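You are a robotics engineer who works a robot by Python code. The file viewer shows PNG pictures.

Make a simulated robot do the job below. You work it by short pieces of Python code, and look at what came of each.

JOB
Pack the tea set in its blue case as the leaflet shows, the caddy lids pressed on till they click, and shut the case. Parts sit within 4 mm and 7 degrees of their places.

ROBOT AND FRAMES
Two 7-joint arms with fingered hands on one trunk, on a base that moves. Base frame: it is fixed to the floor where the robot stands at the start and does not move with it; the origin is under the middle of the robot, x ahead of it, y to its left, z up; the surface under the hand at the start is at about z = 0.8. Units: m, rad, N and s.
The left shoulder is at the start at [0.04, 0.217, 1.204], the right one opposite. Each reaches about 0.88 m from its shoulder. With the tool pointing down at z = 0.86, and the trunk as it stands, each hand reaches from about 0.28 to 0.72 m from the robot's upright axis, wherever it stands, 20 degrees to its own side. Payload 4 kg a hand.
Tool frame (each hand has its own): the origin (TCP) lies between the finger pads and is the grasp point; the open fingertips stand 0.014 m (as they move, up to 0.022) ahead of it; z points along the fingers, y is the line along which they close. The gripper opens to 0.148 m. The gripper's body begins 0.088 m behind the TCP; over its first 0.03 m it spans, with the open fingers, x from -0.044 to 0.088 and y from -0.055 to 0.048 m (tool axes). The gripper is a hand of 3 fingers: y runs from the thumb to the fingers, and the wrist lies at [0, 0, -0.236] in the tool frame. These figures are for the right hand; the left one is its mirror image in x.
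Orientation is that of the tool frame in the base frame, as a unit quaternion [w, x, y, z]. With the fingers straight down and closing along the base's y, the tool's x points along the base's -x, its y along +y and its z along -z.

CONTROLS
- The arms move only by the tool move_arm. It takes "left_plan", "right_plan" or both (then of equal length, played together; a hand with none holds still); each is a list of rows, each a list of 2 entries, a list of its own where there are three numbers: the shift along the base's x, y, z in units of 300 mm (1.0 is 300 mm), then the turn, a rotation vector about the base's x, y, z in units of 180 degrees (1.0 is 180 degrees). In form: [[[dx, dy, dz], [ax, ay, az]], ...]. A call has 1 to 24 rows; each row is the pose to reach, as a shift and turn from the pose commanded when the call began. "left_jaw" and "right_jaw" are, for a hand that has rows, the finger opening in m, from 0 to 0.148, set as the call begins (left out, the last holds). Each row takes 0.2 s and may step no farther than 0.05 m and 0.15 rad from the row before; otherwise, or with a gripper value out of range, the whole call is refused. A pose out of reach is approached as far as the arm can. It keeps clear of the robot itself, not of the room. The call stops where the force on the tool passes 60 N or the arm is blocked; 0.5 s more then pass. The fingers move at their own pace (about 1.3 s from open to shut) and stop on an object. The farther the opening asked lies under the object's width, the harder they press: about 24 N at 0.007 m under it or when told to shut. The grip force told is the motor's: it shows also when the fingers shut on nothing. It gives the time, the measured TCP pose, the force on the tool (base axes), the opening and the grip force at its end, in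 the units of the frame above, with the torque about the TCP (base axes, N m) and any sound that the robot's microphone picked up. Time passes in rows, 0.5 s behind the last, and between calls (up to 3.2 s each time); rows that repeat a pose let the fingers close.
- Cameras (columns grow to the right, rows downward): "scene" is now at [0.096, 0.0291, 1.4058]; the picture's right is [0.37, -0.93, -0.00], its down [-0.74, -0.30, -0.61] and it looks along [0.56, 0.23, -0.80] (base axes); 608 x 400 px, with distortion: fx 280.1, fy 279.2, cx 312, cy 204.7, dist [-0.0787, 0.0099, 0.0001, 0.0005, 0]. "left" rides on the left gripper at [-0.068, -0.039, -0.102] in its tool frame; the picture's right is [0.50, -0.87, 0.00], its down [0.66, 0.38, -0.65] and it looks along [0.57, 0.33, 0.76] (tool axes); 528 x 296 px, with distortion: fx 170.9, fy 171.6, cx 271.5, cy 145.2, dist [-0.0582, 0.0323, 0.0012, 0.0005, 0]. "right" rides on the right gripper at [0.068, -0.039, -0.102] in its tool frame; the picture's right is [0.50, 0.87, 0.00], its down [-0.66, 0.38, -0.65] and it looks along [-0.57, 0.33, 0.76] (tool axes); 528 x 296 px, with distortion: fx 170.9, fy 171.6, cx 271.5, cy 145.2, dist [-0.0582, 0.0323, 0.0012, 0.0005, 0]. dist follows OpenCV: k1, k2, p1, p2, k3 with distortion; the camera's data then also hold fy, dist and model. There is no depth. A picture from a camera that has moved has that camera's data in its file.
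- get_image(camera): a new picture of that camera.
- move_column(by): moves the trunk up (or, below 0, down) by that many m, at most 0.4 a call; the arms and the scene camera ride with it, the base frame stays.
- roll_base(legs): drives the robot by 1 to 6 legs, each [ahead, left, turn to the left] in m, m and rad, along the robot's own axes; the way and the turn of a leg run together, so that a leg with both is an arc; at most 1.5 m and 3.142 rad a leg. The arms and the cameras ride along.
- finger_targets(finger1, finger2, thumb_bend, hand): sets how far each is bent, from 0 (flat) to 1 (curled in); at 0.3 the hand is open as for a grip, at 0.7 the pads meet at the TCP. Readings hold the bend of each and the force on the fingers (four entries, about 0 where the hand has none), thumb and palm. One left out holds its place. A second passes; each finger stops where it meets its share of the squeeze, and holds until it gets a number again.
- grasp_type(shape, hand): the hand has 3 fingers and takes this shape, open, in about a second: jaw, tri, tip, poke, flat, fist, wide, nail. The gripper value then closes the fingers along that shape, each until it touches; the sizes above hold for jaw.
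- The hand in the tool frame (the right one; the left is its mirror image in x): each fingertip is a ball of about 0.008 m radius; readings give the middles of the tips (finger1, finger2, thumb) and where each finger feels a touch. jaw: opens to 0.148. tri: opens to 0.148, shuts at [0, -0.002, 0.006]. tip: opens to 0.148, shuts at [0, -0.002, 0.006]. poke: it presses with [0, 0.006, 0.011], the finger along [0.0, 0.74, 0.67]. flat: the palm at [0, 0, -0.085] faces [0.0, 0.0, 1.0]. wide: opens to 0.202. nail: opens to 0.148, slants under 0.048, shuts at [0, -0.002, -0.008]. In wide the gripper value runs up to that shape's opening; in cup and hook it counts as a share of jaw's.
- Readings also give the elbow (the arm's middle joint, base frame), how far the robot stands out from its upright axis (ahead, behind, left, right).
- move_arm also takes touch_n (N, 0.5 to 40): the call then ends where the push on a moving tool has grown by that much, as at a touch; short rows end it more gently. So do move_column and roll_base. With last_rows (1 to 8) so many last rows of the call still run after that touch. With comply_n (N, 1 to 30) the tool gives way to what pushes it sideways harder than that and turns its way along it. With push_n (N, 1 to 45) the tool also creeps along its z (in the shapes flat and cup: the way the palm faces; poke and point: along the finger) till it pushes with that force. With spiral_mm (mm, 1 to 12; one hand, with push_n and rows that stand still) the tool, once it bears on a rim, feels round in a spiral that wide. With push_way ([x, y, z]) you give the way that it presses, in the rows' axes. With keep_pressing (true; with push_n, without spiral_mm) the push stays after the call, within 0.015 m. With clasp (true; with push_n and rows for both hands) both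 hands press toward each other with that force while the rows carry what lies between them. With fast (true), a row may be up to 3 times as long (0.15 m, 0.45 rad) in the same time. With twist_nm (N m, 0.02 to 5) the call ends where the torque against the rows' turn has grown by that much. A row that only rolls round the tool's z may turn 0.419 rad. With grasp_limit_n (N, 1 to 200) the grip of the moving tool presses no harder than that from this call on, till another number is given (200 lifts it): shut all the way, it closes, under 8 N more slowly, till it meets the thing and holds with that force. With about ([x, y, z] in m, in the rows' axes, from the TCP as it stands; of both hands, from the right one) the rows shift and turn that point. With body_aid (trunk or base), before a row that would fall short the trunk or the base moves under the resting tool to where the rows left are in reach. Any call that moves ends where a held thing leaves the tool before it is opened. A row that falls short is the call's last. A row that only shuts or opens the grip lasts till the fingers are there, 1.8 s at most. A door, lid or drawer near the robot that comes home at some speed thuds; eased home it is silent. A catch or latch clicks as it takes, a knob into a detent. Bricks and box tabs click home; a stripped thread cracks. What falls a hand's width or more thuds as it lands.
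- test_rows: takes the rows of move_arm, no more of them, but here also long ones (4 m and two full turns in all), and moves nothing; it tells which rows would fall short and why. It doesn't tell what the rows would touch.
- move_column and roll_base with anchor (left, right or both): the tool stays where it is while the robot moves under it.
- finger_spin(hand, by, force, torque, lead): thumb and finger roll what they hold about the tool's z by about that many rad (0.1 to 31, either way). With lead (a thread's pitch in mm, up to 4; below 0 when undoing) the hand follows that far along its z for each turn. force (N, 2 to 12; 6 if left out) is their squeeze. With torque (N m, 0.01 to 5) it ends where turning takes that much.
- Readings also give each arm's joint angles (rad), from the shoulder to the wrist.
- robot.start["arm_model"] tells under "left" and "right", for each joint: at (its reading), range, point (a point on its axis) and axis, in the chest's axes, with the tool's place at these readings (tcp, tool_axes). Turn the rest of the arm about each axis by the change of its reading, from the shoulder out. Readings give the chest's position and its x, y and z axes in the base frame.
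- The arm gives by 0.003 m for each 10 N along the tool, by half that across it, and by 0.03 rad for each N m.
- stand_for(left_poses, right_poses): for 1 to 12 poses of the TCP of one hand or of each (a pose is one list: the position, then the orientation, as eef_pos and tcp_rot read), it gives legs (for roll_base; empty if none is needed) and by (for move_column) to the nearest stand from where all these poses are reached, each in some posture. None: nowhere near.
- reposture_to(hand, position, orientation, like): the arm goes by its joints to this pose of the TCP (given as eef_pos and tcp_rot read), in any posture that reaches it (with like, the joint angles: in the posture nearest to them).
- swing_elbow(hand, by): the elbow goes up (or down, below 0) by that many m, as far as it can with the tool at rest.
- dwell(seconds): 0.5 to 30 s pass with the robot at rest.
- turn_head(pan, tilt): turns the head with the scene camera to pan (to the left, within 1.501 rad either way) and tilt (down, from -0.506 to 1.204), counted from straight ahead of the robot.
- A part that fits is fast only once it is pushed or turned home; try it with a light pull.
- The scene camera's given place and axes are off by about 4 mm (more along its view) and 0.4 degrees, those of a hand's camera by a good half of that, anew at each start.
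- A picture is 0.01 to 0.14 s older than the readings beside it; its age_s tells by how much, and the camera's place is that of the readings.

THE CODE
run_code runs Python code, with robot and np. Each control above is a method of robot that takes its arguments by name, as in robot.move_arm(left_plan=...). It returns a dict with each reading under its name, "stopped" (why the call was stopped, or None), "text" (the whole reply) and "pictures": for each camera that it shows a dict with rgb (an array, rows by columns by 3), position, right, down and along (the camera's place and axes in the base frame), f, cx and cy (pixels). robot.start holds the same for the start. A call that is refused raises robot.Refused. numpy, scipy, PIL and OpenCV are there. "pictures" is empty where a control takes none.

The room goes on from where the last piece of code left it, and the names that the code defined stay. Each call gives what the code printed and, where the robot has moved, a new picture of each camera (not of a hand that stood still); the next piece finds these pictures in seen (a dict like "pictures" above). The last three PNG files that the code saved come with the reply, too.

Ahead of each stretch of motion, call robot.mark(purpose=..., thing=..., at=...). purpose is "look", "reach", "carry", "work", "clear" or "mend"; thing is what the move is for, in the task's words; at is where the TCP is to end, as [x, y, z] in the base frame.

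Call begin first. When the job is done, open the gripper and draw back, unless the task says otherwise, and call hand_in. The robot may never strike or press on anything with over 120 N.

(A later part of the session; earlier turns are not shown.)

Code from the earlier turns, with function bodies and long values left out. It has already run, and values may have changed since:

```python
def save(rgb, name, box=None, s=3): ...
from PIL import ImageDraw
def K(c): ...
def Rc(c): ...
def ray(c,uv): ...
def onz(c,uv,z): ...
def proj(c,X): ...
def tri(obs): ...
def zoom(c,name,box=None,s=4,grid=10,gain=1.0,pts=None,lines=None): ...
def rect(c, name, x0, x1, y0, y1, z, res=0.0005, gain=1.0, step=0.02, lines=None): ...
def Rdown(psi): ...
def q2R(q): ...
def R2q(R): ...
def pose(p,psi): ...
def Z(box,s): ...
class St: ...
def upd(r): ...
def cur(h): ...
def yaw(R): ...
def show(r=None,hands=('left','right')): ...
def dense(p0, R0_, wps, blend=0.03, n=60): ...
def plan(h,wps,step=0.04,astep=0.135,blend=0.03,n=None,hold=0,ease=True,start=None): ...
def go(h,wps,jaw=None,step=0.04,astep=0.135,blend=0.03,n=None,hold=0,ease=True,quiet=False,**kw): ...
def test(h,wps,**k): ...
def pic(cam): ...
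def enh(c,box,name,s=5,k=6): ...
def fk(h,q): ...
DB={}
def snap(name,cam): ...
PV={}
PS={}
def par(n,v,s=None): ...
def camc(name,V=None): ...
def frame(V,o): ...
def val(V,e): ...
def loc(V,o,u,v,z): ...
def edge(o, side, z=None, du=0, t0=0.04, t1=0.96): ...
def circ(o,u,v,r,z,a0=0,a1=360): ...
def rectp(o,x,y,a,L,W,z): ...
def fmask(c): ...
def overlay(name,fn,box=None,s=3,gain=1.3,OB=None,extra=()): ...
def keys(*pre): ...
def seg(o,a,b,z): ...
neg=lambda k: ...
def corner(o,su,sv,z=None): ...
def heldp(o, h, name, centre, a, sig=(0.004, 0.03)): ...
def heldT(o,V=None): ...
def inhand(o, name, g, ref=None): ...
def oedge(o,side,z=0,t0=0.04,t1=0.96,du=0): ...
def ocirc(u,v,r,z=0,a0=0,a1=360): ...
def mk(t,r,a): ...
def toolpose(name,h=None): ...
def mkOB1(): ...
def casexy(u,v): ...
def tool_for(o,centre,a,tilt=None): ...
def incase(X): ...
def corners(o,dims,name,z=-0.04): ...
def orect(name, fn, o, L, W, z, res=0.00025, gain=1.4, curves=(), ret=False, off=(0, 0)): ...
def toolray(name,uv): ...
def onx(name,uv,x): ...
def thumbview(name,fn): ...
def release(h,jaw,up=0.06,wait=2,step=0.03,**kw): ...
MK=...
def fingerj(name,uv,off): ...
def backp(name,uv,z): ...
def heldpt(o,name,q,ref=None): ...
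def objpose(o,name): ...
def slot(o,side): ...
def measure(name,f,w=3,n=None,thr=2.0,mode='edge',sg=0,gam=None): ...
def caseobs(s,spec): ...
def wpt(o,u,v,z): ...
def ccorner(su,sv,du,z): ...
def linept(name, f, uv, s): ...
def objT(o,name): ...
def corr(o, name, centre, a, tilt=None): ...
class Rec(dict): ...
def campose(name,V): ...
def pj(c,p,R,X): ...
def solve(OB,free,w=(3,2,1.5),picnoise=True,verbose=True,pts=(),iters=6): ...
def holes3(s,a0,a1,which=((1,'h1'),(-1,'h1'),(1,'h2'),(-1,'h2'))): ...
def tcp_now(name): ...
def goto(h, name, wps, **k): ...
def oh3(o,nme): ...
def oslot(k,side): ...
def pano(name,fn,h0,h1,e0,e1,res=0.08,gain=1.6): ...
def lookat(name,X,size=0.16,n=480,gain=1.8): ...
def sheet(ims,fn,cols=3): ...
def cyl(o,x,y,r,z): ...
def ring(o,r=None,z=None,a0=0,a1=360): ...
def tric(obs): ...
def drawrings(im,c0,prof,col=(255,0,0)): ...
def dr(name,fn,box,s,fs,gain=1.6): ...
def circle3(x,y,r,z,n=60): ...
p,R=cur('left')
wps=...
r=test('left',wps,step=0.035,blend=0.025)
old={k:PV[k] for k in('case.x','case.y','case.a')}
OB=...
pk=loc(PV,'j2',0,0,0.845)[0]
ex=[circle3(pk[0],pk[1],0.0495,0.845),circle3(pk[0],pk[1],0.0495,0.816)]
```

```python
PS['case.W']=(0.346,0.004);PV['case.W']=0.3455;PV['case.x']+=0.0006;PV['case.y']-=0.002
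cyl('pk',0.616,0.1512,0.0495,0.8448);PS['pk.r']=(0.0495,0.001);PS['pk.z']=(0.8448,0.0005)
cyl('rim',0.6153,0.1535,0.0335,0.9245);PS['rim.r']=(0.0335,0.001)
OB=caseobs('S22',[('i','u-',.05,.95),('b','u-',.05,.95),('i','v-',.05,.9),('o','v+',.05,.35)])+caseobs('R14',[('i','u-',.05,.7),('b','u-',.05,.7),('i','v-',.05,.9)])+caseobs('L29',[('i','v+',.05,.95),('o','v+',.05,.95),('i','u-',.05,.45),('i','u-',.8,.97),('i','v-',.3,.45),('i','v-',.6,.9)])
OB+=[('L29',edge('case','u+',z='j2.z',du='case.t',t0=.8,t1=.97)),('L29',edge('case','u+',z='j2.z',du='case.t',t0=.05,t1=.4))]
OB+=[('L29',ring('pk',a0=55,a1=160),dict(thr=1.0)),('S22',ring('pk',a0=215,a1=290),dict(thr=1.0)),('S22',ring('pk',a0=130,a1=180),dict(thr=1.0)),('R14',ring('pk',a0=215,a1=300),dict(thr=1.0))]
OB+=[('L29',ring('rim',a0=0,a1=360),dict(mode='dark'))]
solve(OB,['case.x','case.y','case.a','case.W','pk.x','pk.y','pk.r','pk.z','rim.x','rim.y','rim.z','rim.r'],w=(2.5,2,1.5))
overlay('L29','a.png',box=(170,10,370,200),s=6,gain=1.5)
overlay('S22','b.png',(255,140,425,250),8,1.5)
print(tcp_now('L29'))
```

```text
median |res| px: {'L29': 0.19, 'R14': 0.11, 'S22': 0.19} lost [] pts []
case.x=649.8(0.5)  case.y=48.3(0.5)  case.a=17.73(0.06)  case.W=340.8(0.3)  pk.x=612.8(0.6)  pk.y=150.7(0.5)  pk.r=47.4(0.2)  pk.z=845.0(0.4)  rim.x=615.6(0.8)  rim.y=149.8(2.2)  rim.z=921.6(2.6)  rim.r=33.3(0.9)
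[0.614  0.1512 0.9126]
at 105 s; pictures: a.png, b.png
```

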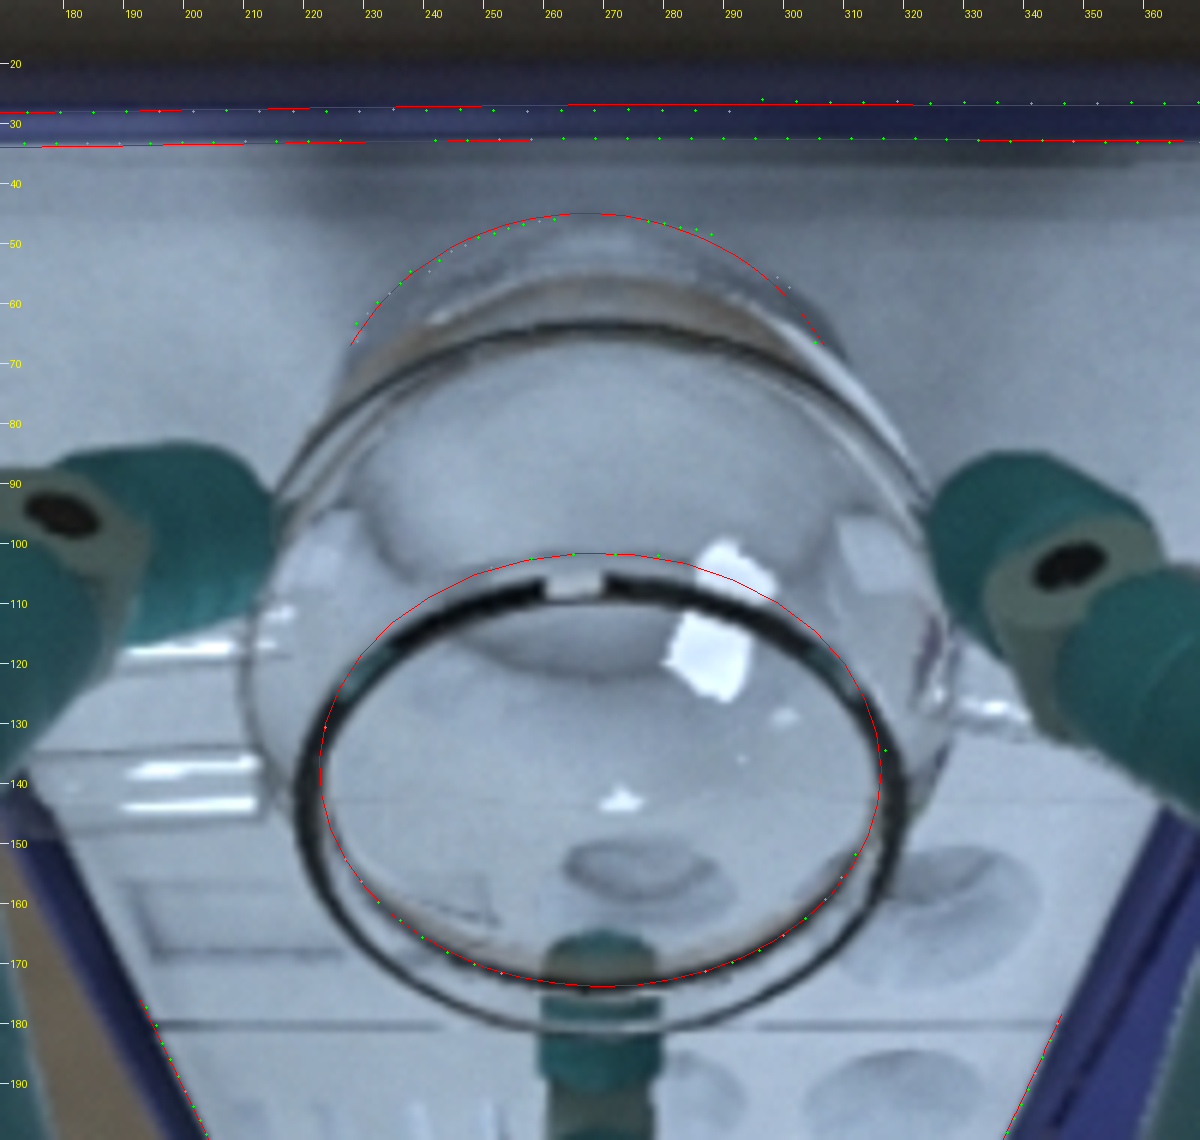

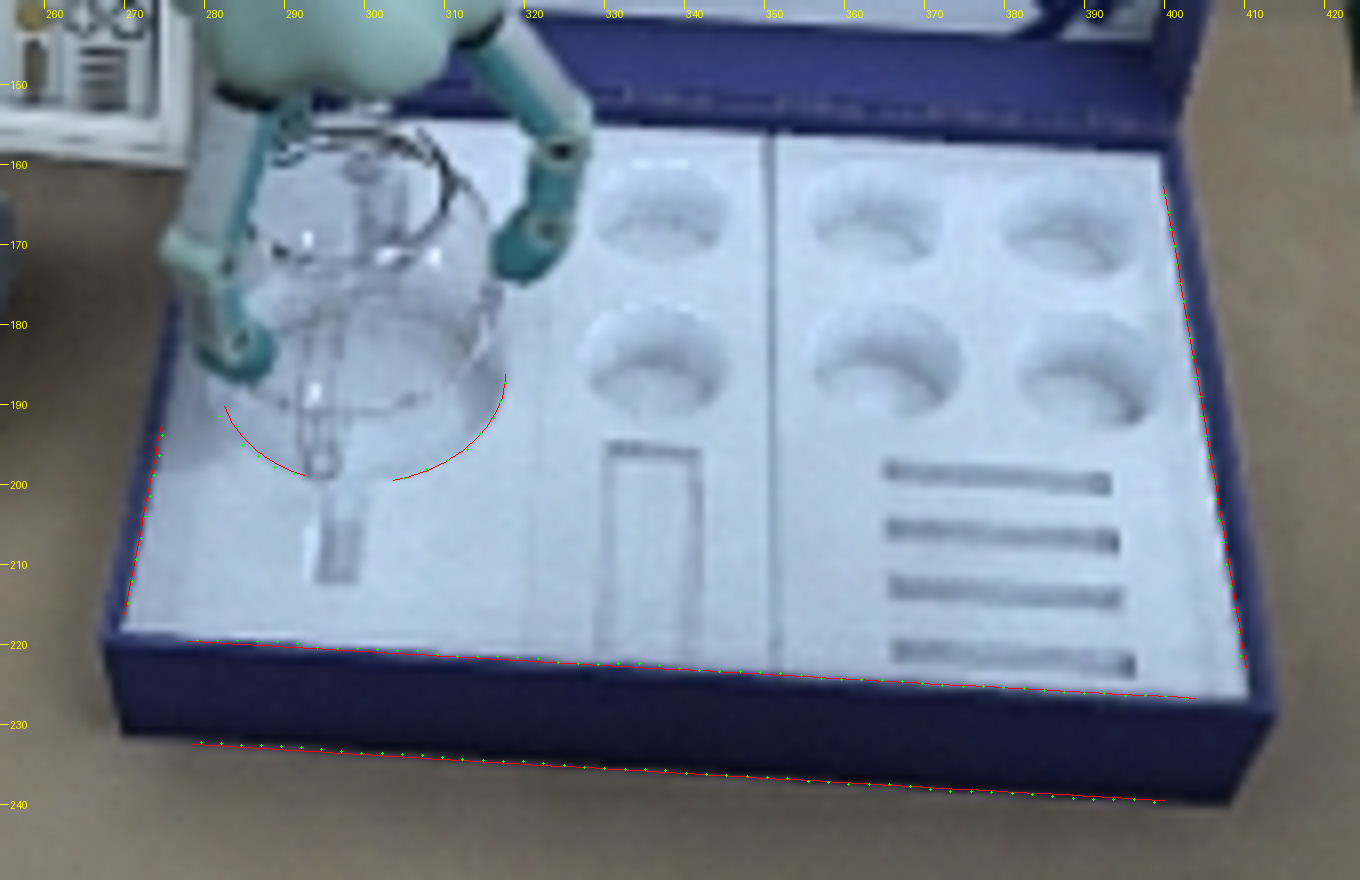

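```python
def rst(*names):
    for n_ in names:
        for i in range(3):
            for k in 'tr':
                if f'{n_}.{k}{i}' in PV: PV[f'{n_}.{k}{i}']=0.
def autocase(name,spans):
    # blue/white edges: the rim's inner edge where the camera is outside that wall, else the foam's level
    c=camc(name);cc,e1,e2=frame(PV,'case');d=c['position'][:2]-cc;u,v=d@e1,d@e2;out=[]
    for side,t0,t1 in spans:
        s=1 if side[1]=='+' else -1
        outside=(s*u>PV['case.L']/2-0.004) if side[0]=='u' else (s*v>PV['case.W']/2-0.004)
        out.append((name,edge('case',side,z=None if outside else 'j2.z',du='case.t',t0=t0,t1=t1),dict(thr=15)))
    return out
rst('L29','S22','R14')
PV.update(old);PV['case.W']=0.347;PS['case.W']=(0.347,0.003);PS['case.L']=(PV['case.L'],0.002)
cyl('pk',0.616,0.1512,0.049,0.8448);PS['pk.r']=(0.0492,0.0007);PS['pk.z']=(0.8448,0.0005)
OB=autocase('S22',[('u-',.05,.95),('v-',.05,.9),('v+',.05,.35),('u+',.05,.55)])+autocase('R14',[('u-',.05,.7),('v-',.05,.9),('u+',.05,.7)])+autocase('L29',[('v+',.05,.95),('u-',.05,.45),('u-',.8,.97),('u+',.05,.45),('u+',.8,.97),('v-',.1,.35),('v-',.65,.9)])
solve(OB,['case.x','case.y','case.a','case.W','case.L'],w=(5,3,2))
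OB+=[('L29',ring('pk',a0=55,a1=160),dict(thr=1.0)),('S22',ring('pk',a0=215,a1=290),dict(thr=1.0)),('S22',ring('pk',a0=130,a1=180),dict(thr=1.0)),('R14',ring('pk',a0=215,a1=300),dict(thr=1.0))]
solve(OB,['case.x','case.y','case.a','case.W','case.L','pk.x','pk.y','pk.r','pk.z'],w=(2.5,2,1.5))
overlay('L29','a.png',box=(90,0,450,240),s=4,gain=1.5)
print(tcp_now('L29'),cur('left')[0],incase(np.array([PV['pk.x'],PV['pk.y'],0.845])))
```

```text
median |res| px: {'L29': 0.14, 'R14': 0.09, 'S22': 0.09} lost [] pts []
case.x=647.4(0.6)  case.y=47.9(0.5)  case.a=17.66(0.06)  case.W=346.3(0.4)  case.L=246.4(0.3)
median |res| px: {'L29': 0.16, 'R14': 0.09, 'S22': 0.08} lost [] pts []
case.x=647.4(0.6)  case.y=47.9(0.5)  case.a=17.67(0.06)  case.W=346.4(0.4)  case.L=246.4(0.3)  pk.x=611.9(0.6)  pk.y=150.3(0.5)  pk.r=49.0(0.2)  pk.z=845.0(0.4)
[0.6136 0.1533 0.9073] [0.6153 0.1528 0.9077] [[-0.0028  0.1084  0.845 ]]
at 105 s; pictures: a.png
```

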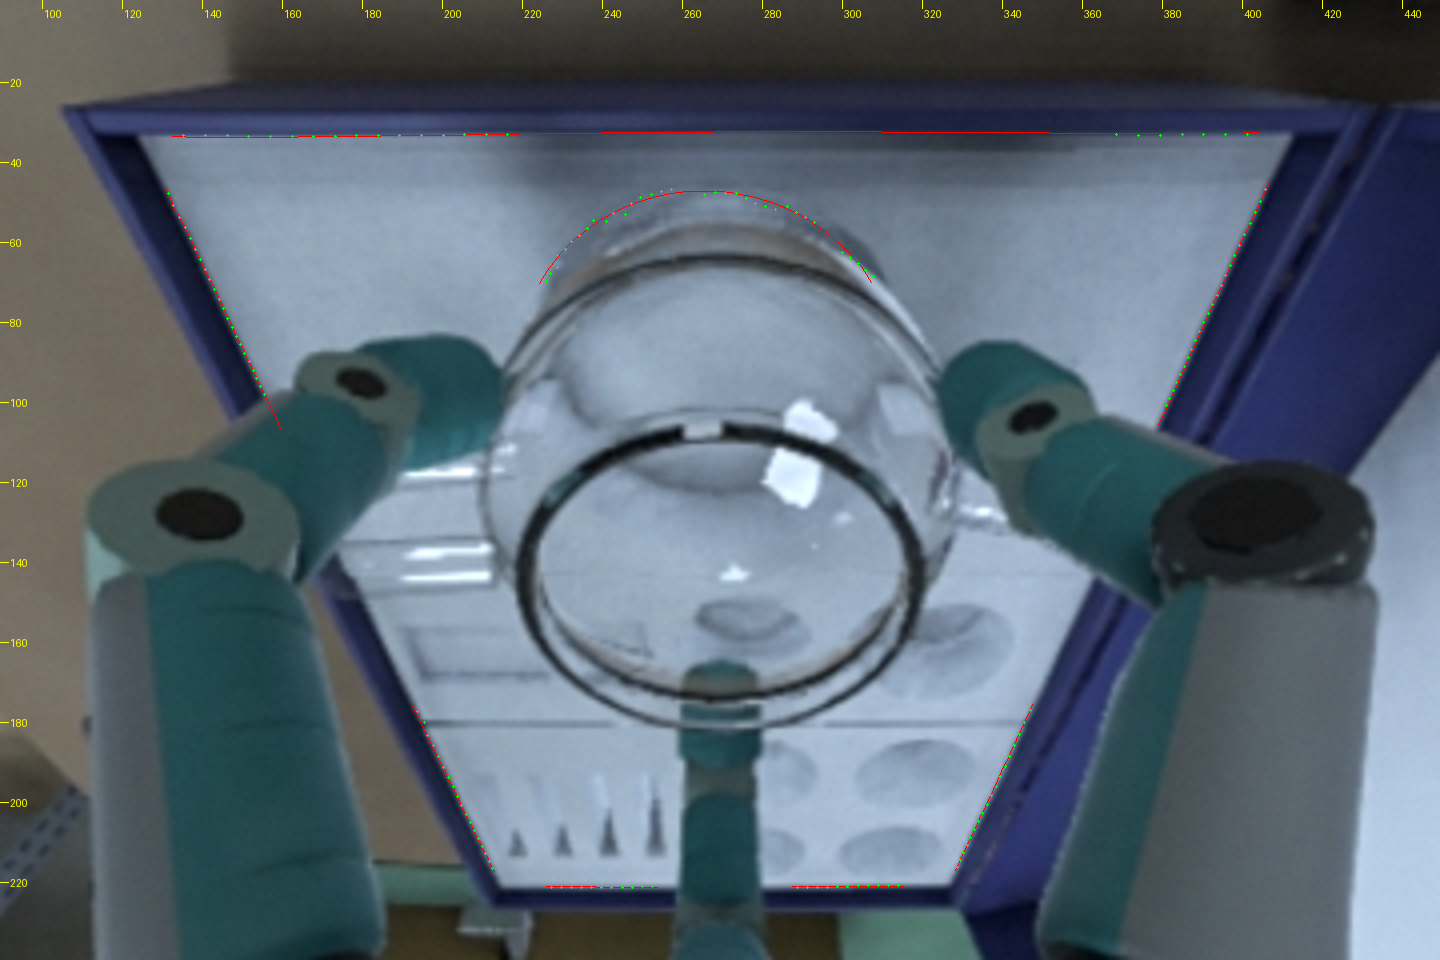

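```python
p,R=cur('left');q=p+[-0.0005,-0.0026,0]
go('left',[([q[0],q[1],0.893],None),([q[0],q[1],0.860],None)],step=0.006,touch_n=3.5,ease=False,blend=0.005)
snap('L30','left');snap('S23','scene');snap('R15','right')
zoom(DB['L30'],'b.png',(130,0,420,220),4,10,1.8)
zoom(DB['S23'],'a.png',(255,140,425,250),8,10,1.6)
```

```text
t 107.3 stopped: stopped in row 8 (left hand): the force on the tool changed by as much as was asked; the commanded pose now lies on the row's line, as far along as the tool got base [0.0747, -0.0877, -0.002] chest [0.0827, -0.0934, 1.204]
  left [0.6158, 0.1496, 0.8626] yaw -132.2 z [ 0.003 -0.003 -1.   ] F [0.8, 0.4, 0.1] M [0.07, 0.02, 0.03] gap 0.0864 gf 11.8 bend [0.47, 0.47, 0.47] ff [9.9, 9.7, 0.0, 0.0, 9.7, 0.0]
    tips [[-0.0442, 0.0253, 0.0066], [0.0434, 0.0256, 0.0059], [0.0003, -0.0512, 0.0061]] q [1.379, 0.712, -1.599, 1.557, -2.234, 1.689, 1.178]
   ['left_touch: [[-0.0399, 0.0224, 0.0067], [0.0406, 0.0226, 0.0067], [0.0004, -0.0469, 0.0068]]', "left joints allow a turn about the tool's z of: [4.363, -2.269]", "stopped in row 8 (left hand): the force on the tool changed by as much as was asked; the commanded pose now lies on the row's line, as far along as the tool got"]
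at 107 s; pictures: scene, left, b.png, a.png
```

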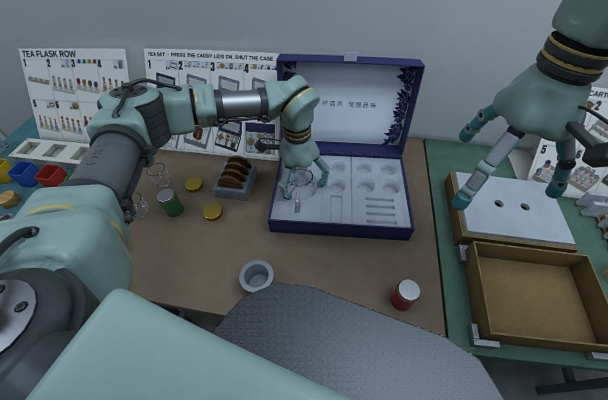

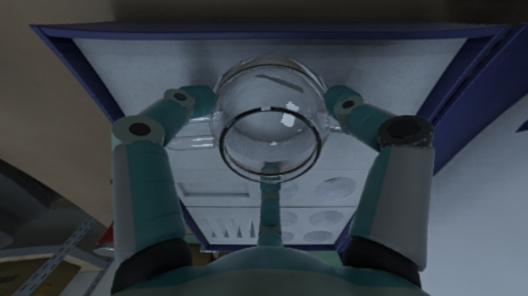

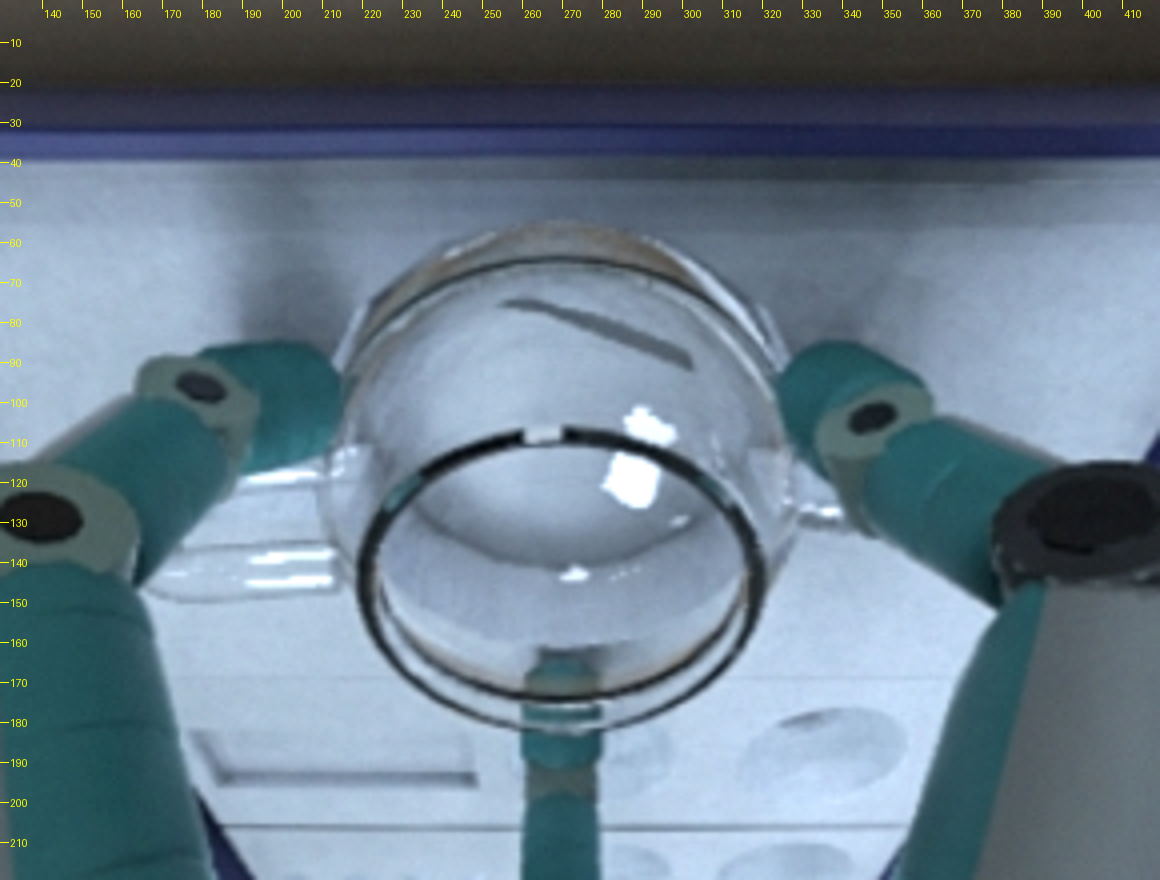

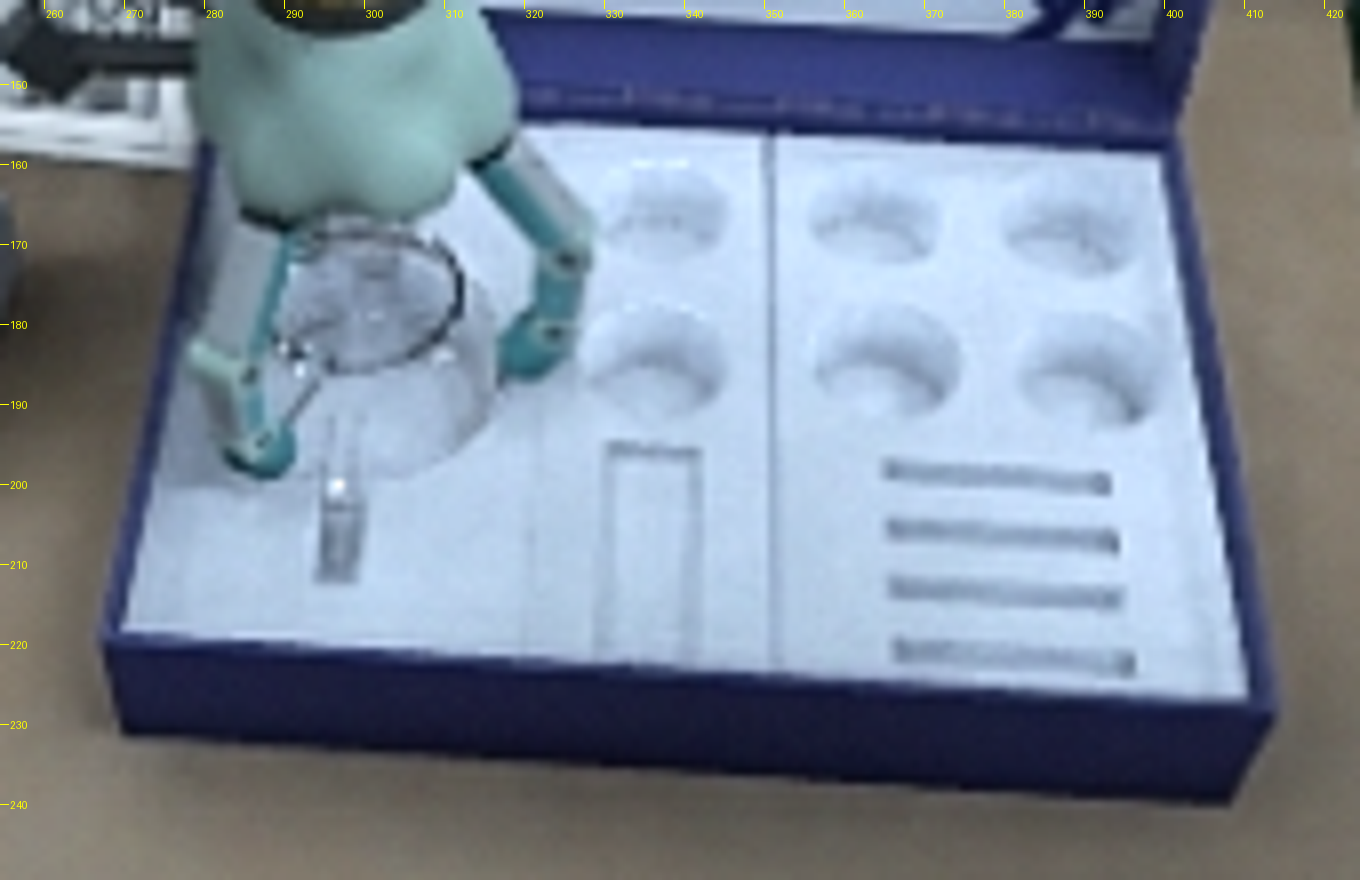

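```python
X=np.array([0.345,0.13,0.83])
ims=[lookat(n_,X,0.12,420,1.8) for n_ in ('S23','R15','L27','L28','S0','L29')]
sheet(ims,'a.png',3)
for n_ in DB:
    c=camc(n_);q=(X-c['position'])@Rc(c)
    if q[2]>0.02:
        uv=proj(c,X[None])[0];H,W=DB[n_]['rgb'].shape[:2]
        if 0<uv[0]<W and 0<uv[1]<H and np.hypot(q[0],q[1])<2*q[2]: print(n_,np.round(uv),round(float(np.linalg.norm(q)),2),end='; ')
```

```text
S0 [314. 264.] 0.63; S1 [314. 265.] 0.64; L0 [338.  24.] 0.4; R0 [380.  66.] 0.49; S4 [314. 264.] 0.63; S5 [314. 263.] 0.63; S6 [261. 279.] 0.63; R2 [437.  57.] 0.55; L6 [266. 223.] 0.43; S7 [259. 279.] 0.63; R3 [438.  57.] 0.56; L7 [265. 255.] 0.41; L8 [267. 222.] 0.43; S8 [260. 279.] 0.63; R4 [439.  56.] 0.55; L12 [346. 181.] 0.32; S9 [266. 293.] 0.71; L13 [352. 195.] 0.31; L14 [345. 181.] 0.32; S10 [266. 292.] 0.71; R5 [414.  50.] 0.62; S11 [265. 293.] 0.71; R6 [414.  49.] 0.62; S12 [265. 293.] 0.71; S13 [265. 293.] 0.71; S14 [265. 293.] 0.71; R7 [414.  49.] 0.62; L20 [224. 199.] 0.28; S15 [261. 280.] 0.63; L21 [217. 221.] 0.26; L22 [226. 189.] 0.29; S16 [261. 280.] 0.63; R8 [438.  56.] 0.55; L23 [226. 189.] 0.29; S17 [260. 280.] 0.63; R9 [441.  57.] 0.56; S18 [259. 280.] 0.63; R10 [439.  57.] 0.56; S19 [260. 280.] 0.63; R11 [439.  57.] 0.56; L27 [133.  92.] 0.26; S20 [260. 280.] 0.63; R12 [439.  57.] 0.56; L28 [ 77. 121.] 0.22; S21 [260. 280.] 0.63; R13 [439.  57.] 0.56; S22 [259. 280.] 0.63; R14 [438.  57.] 0.55; S23 [260. 280.] 0.63; R15 [438.  57.] 0.55;
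at 107 s; pictures: a.png
```

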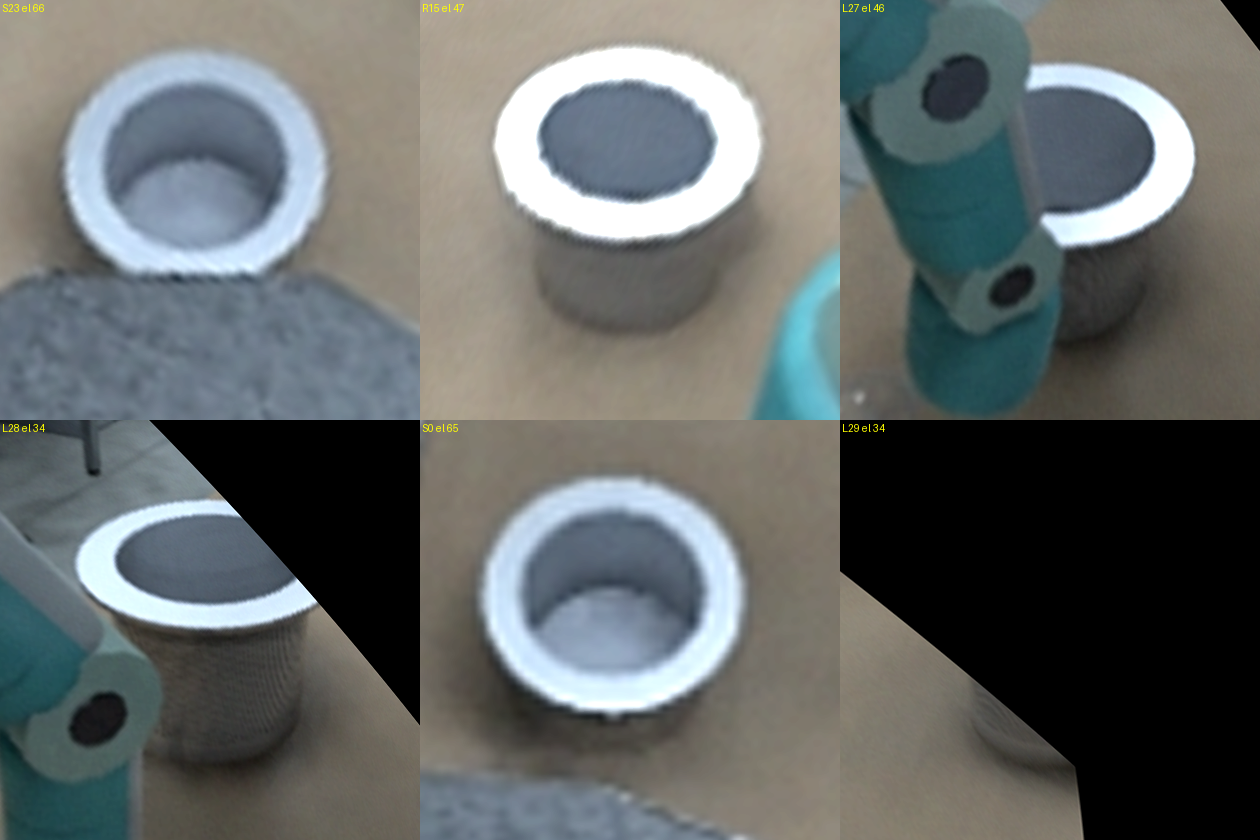

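```python
cyl('inf',0.341,0.133,0.036,0.852);par('inf.ri',0.0245,0.003);par('inf.rb',0.026,0.003)
for n_ in ('L27','L28'): DB[n_]['masks']=[MK['r40']]
def arcs_facing(name,o,half=70):
    c=camc(name);d=c['position'][:2]-[PV[o+'.x'],PV[o+'.y']];a=np.degrees(np.arctan2(d[1],d[0]));return a
OB=[]
for n_ in ('S0','S4','R15','R0'):
    OB+=[(n_,ring('inf'),dict(thr=8)),(n_,ring('inf',r='inf.ri'),dict(thr=8))]
a=arcs_facing('S23','inf');OB+=[('S23',ring('inf',a0=a+50,a1=a+310),dict(thr=8)),('S23',ring('inf',r='inf.ri'),dict(thr=8))]
solve(OB,keys('inf'),w=(4,2.5,1.5))
a=arcs_facing('L28','inf');OB+=[('L28',ring('inf',a0=a-160,a1=a-70),dict(thr=8)),('L28',ring('inf',a0=a-45,a1=a+40),dict(thr=8)),('L28',ring('inf',r='inf.ri',a0=a-170,a1=a+50),dict(thr=8))]
a=arcs_facing('L27','inf');OB+=[('L27',ring('inf',a0=a+10,a1=a+170),dict(thr=8)),('L27',ring('inf',r='inf.ri',a0=a+10,a1=a+170),dict(thr=8))]
solve(OB,keys('inf'),w=(4,2.5,1.5))
X=np.array([PV['inf.x'],PV['inf.y'],0.83])
def viewrings(names,X,size,rings,fn,n=420,gain=1.8,cols=3):
    ims=[]
    for n_ in names:
        im=lookat(n_,X,size,n,gain);d=ImageDraw.Draw(im)
        for P in rings: d.line([tuple(x) for x in im.fmap(P)],fill=(255,0,0),width=1)
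        ims.append(im)
    sheet(ims,fn,cols)
x,y=X[:2]
viewrings(('S23','R15','L27','L28','S0','R0'),X,0.11,[circle3(x,y,PV['inf.r'],PV['inf.z']),circle3(x,y,PV['inf.ri'],PV['inf.z']),circle3(x,y,0.0255,0.799)],'a.png')
X=np.array([0.2795,0.519,0.81])
for n_ in DB:
    c=camc(n_);q=(X-c['position'])@Rc(c)
    if q[2]>0.02:
        uv=proj(c,X[None])[0];H,W=DB[n_]['rgb'].shape[:2]
        if 0<uv[0]<W and 0<uv[1]<H and np.hypot(q[0],q[1])<2*q[2] and np.linalg.norm(q)<0.5: print(n_,np.round(uv),round(float(np.linalg.norm(q)),2),end='; ')
```

```text
median |res| px: {'R0': 0.2, 'R15': 0.3, 'S0': 0.42, 'S23': 0.59, 'S4': 0.45} lost [(7, 'R0')] pts []
inf.x=340.2(0.5)  inf.y=133.4(0.7)  inf.r=31.8(0.2)  inf.z=849.7(1.2)  inf.ri=1.74(0.01)  inf.rb=1.49(0.17)
median |res| px: {'L27': 0.57, 'L28': 0.32, 'R0': 0.17, 'R15': 0.3, 'S0': 0.39, 'S23': 0.44, 'S4': 0.39} lost [] pts []
inf.x=339.7(0.4)  inf.y=134.6(0.5)  inf.r=31.3(0.1)  inf.z=848.0(0.6)  inf.ri=1.79(0.01)  inf.rb=1.49(0.17)
L1 [295.  95.] 0.4; L2 [332. 145.] 0.37; L3 [338. 169.] 0.33; L4 [330. 147.] 0.37; L5 [368. 167.] 0.46; L9 [226. 173.] 0.34; L10 [222. 189.] 0.32; L11 [225. 178.] 0.34;
at 107 s; pictures: a.png
```

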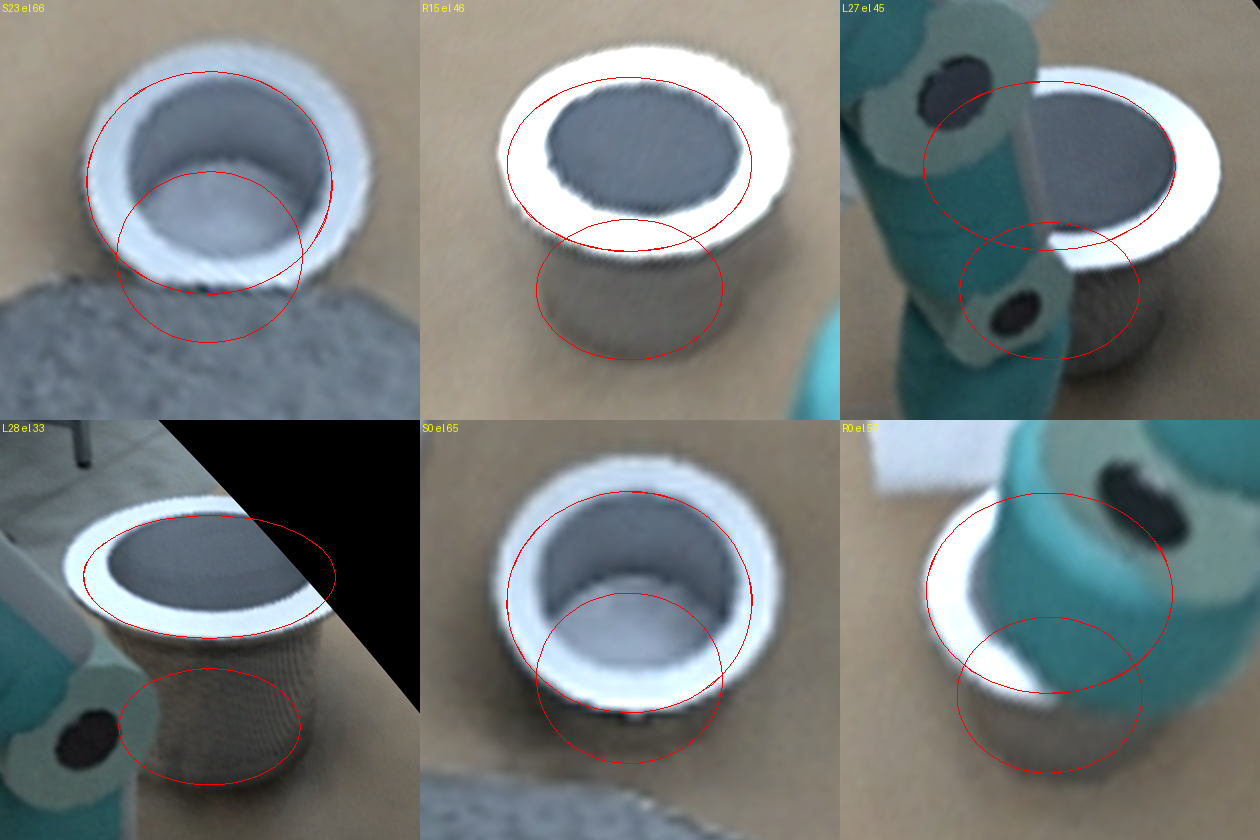

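```python
rst('L27','L28','R0','R15','S0','S23','S4')
cyl('inf',0.3445,0.1318,0.0362,0.851);par('inf.q',0.025,0.003)
PV.pop('inf.ri');PV.pop('inf.rb')
OB=[]
for n_ in ('S0','S4','R15'):
    OB+=[(n_,ring('inf'),dict(thr=8)),(n_,ring('inf',r='inf.q'),dict(thr=8))]
a=arcs_facing('S23','inf');OB+=[('S23',ring('inf',a0=a+50,a1=a+310),dict(thr=8)),('S23',ring('inf',r='inf.q'),dict(thr=8))]
solve(OB,keys('inf'),w=(1.5,1.5,1.5))
a=arcs_facing('L28','inf');OB+=[('L28',ring('inf',a0=a-160,a1=a-70),dict(thr=8)),('L28',ring('inf',a0=a-45,a1=a+40),dict(thr=8)),('L28',ring('inf',r='inf.q',a0=a-170,a1=a+50),dict(thr=8))]
a=arcs_facing('L27','inf');OB+=[('L27',ring('inf',a0=a+10,a1=a+170),dict(thr=8)),('L27',ring('inf',r='inf.q',a0=a+10,a1=a+170),dict(thr=8))]
solve(OB,keys('inf'),w=(3,2,1.5))
X=np.array([PV['inf.x'],PV['inf.y'],0.83]);x,y=X[:2]
viewrings(('S23','R15','L27','L28','S0','R0'),X,0.11,[circle3(x,y,PV['inf.r'],PV['inf.z']),circle3(x,y,PV['inf.q'],PV['inf.z']),circle3(x,y,0.0255,0.799)],'a.png')
X=np.array([0.2795,0.519,0.81])
viewrings(('L1','L2','L3','L9','L10','L11'),X,0.11,[],'b.png')
```

```text
median |res| px: {'R15': 0.09, 'S0': 0.05, 'S23': 0.05, 'S4': 0.04} lost [] pts []
inf.x=343.3(0.6)  inf.y=134.3(0.7)  inf.r=35.9(0.1)  inf.z=854.0(1.3)  inf.q=25.7(0.1)
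median |res| px: {'L27': 0.09, 'L28': 0.06, 'R15': 0.08, 'S0': 0.05, 'S23': 0.06, 'S4': 0.05} lost [] pts []
inf.x=343.9(0.4)  inf.y=133.9(0.5)  inf.r=36.0(0.1)  inf.z=852.7(0.6)  inf.q=25.8(0.1)
at 107 s; pictures: a.png, b.png
```

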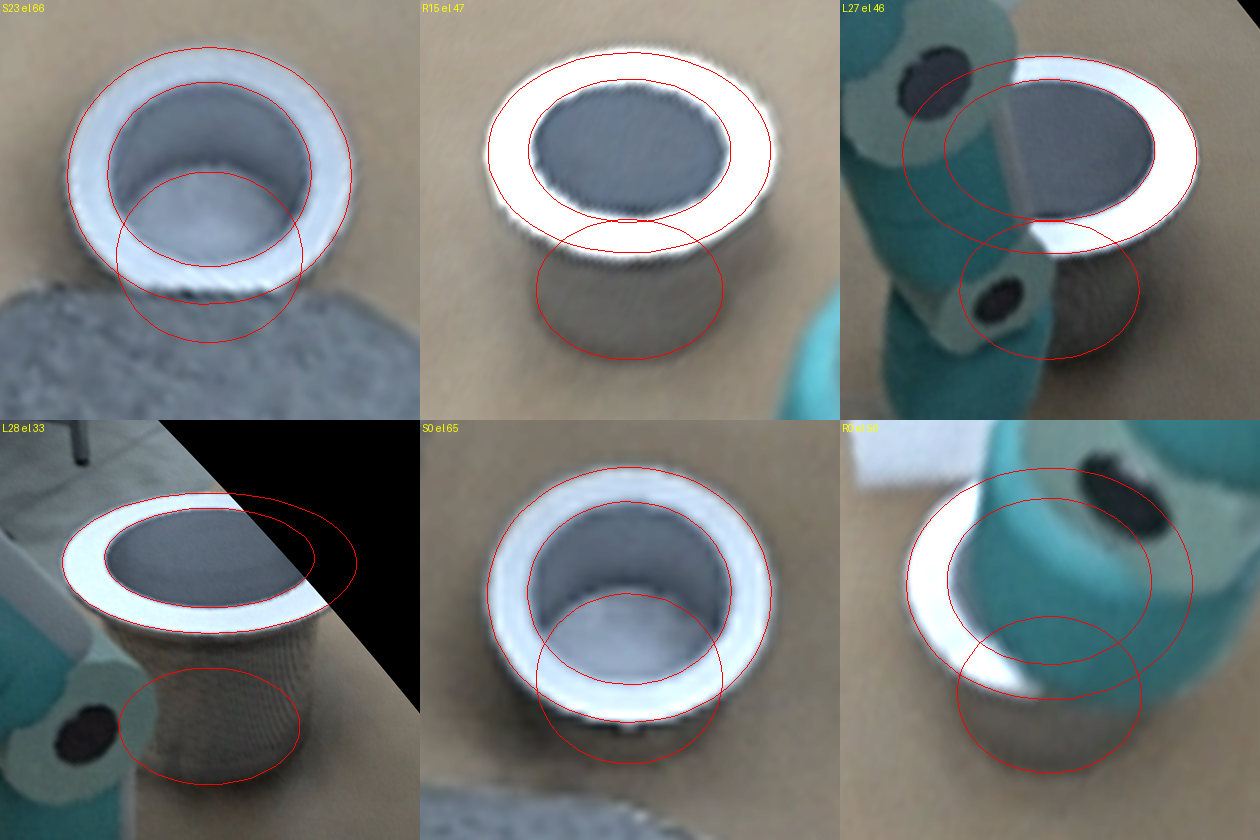

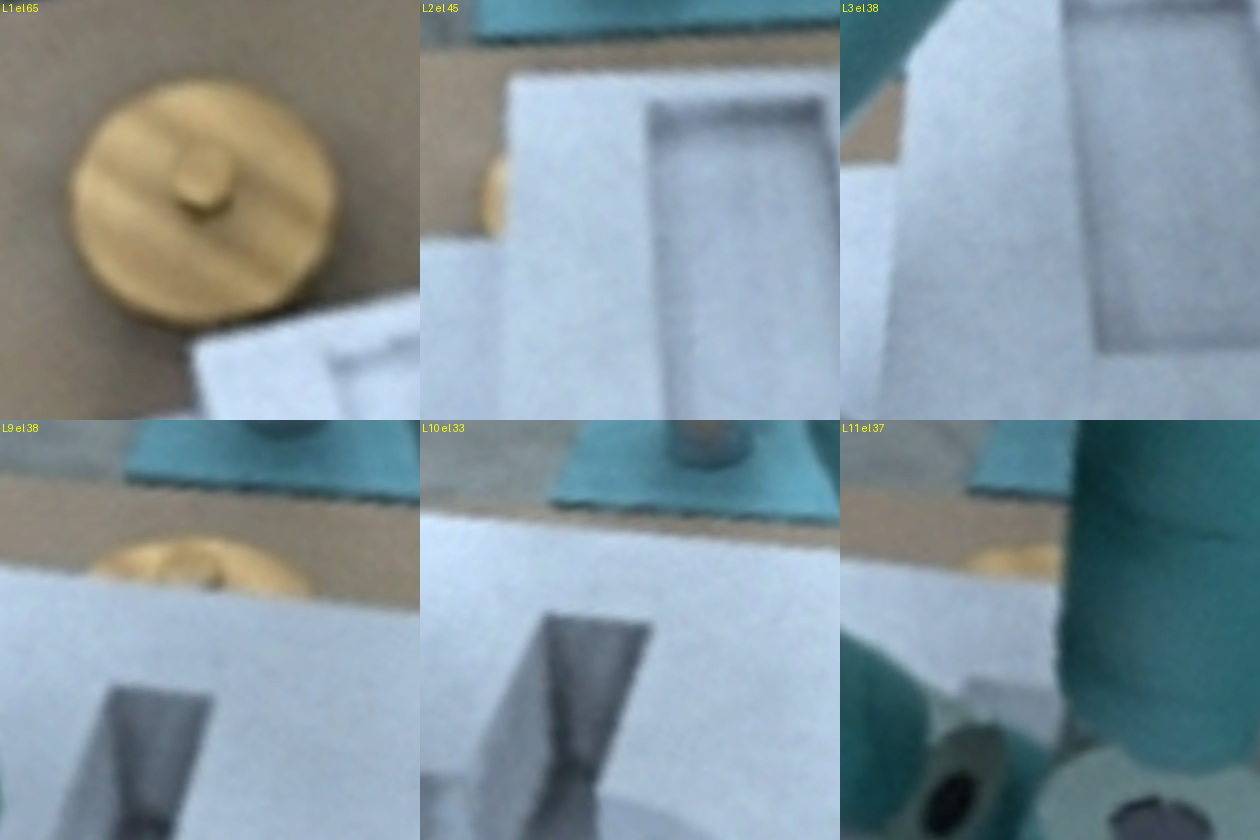

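```python
robot.mark(purpose='clear',thing='teapot',at=[0.615,0.15,0.943])
go('left',[(None,None)],jaw=0.108,n=1)
upd(robot.move_column(by=0.08));show(hands=('left',))
robot.mark(purpose='reach',thing='infuser',at=[0.3439,0.1339,0.856])
wps=[([0.43,0.138,0.925],None),([0.3439,0.1339,0.888],Rdown(227.6))]
r=test('left',wps+[([0.3439,0.1339,0.8557],None)])
if 'every row' in r['text']:
    go('left',wps)
    snap('L31','left');snap('S24','scene');snap('R16','right')
```

```text
t 108.7 stopped: None base [0.0747, -0.0877, -0.002] chest [0.0826, -0.0934, 1.204]
  left [0.6156, 0.1494, 0.8621] yaw -132.3 z [ 0.004 -0.006 -1.   ] F [-0.6, -0.4, -0.6] M [0.02, 0.0, 0.01] gap 0.1064 gf 0.1 bend [0.41, 0.41, 0.42] ff [0.0, 0.1, 0.0, 0.0, 0.1, 0.0]
    tips [[-0.0527, 0.0311, 0.006], [0.0534, 0.0315, 0.0057], [0.0007, -0.0619, 0.006]] q [1.377, 0.712, -1.597, 1.557, -2.232, 1.688, 1.18]
   ['left_mean force: [0.15, 0.13, -0.24]', 'right_mean force: [0.1, -0.02, -0.2]', "left joints allow a turn about the tool's z of: [4.363, -2.269]"]
t 110.3 stopped: None base [0.0747, -0.0877, -0.002] chest [0.0833, -0.0937, 1.2863]
  left [0.6146, 0.1489, 0.9419] yaw -132.3 z [ 0.002 -0.005 -1.   ] F [-0.9, 0.5, 0.6] M [0.0, 0.03, 0.03] gap 0.1065 gf 0.0 bend [0.41, 0.41, 0.42] ff [0.1, 0.0, 0.1, 0.0, 0.0, 0.1]
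    tips [[-0.0527, 0.0311, 0.006], [0.0534, 0.0315, 0.0057], [0.0007, -0.0619, 0.006]] q [1.374, 0.71, -1.595, 1.555, -2.234, 1.688, 1.178]
9 rows: every row is in reach
left fingertips at the last pose, as now bent (base frame): [[0.284, 0.148, 0.851], [0.362, 0.076, 0.851], [0.386, 0.181, 0.851]]
t 112.6 stopped: None base [0.0747, -0.0877, -0.002] chest [0.0806, -0.0922, 1.2832]
  left [0.3435, 0.1352, 0.8881] yaw -132.3 z [-0.     0.004 -1.   ] F [-0.1, 0.1, 0.5] M [0.01, -0.01, -0.01] gap 0.1065 gf 0.1 bend [0.41, 0.41, 0.42] ff [0.0, 0.0, 0.1, 0.1, 0.0, 0.0]
    tips [[-0.0527, 0.0311, 0.006], [0.0534, 0.0315, 0.0057], [0.0007, -0.0619, 0.006]] q [1.1, 0.974, -1.752, 2.499, -2.74, 1.759, 1.876]
   ["left joints allow a turn about the tool's z of: [5.411, -1.396]"]
at 113 s; pictures: scene, right, left
```

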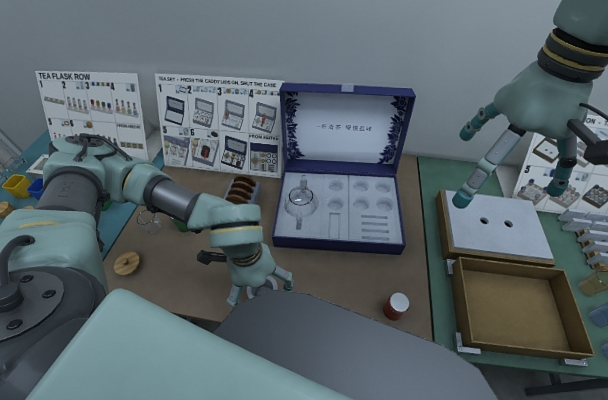

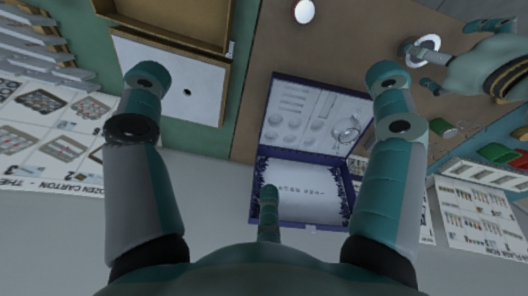

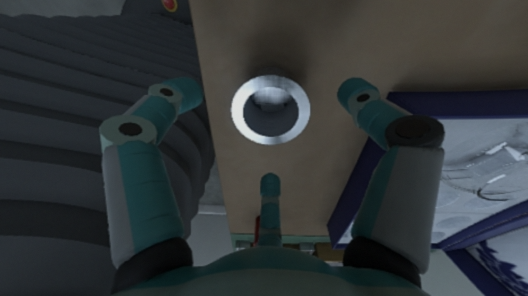

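```python
DB['L31']['open']=False;DB['L31']['masks']=[MK['r40']]
OBi=OB+[('L31',ring('inf'),dict(thr=8)),('L31',ring('inf',r='inf.q'),dict(thr=6))]
solve(OBi,keys('inf'),w=(2,1.5,1.5));print(tcp_now('L31'),cur('left')[0])
X=np.array([0.6135,0.150,0.865])
viewrings(('S24','R16','L31'),X,0.2,[circle3(0.6135,0.150,0.0335,0.881),circle3(0.6135,0.150,0.049,0.845)],'a.png',n=480,gain=1.5)
zoom(DB['L31'],'b.png',(210,50,330,160),8,10,1.5)
```

```text
median |res| px: {'L27': 0.09, 'L28': 0.06, 'L31': 0.1, 'R15': 0.09, 'S0': 0.05, 'S23': 0.06, 'S4': 0.04} lost [] pts []
inf.x=344.5(0.3)  inf.y=133.6(0.4)  inf.r=35.9(0.1)  inf.z=852.7(0.5)  inf.q=25.8(0.1)
[0.3422 0.1361 0.8875] [0.3435 0.1352 0.8881]
at 113 s; pictures: a.png, b.png
```

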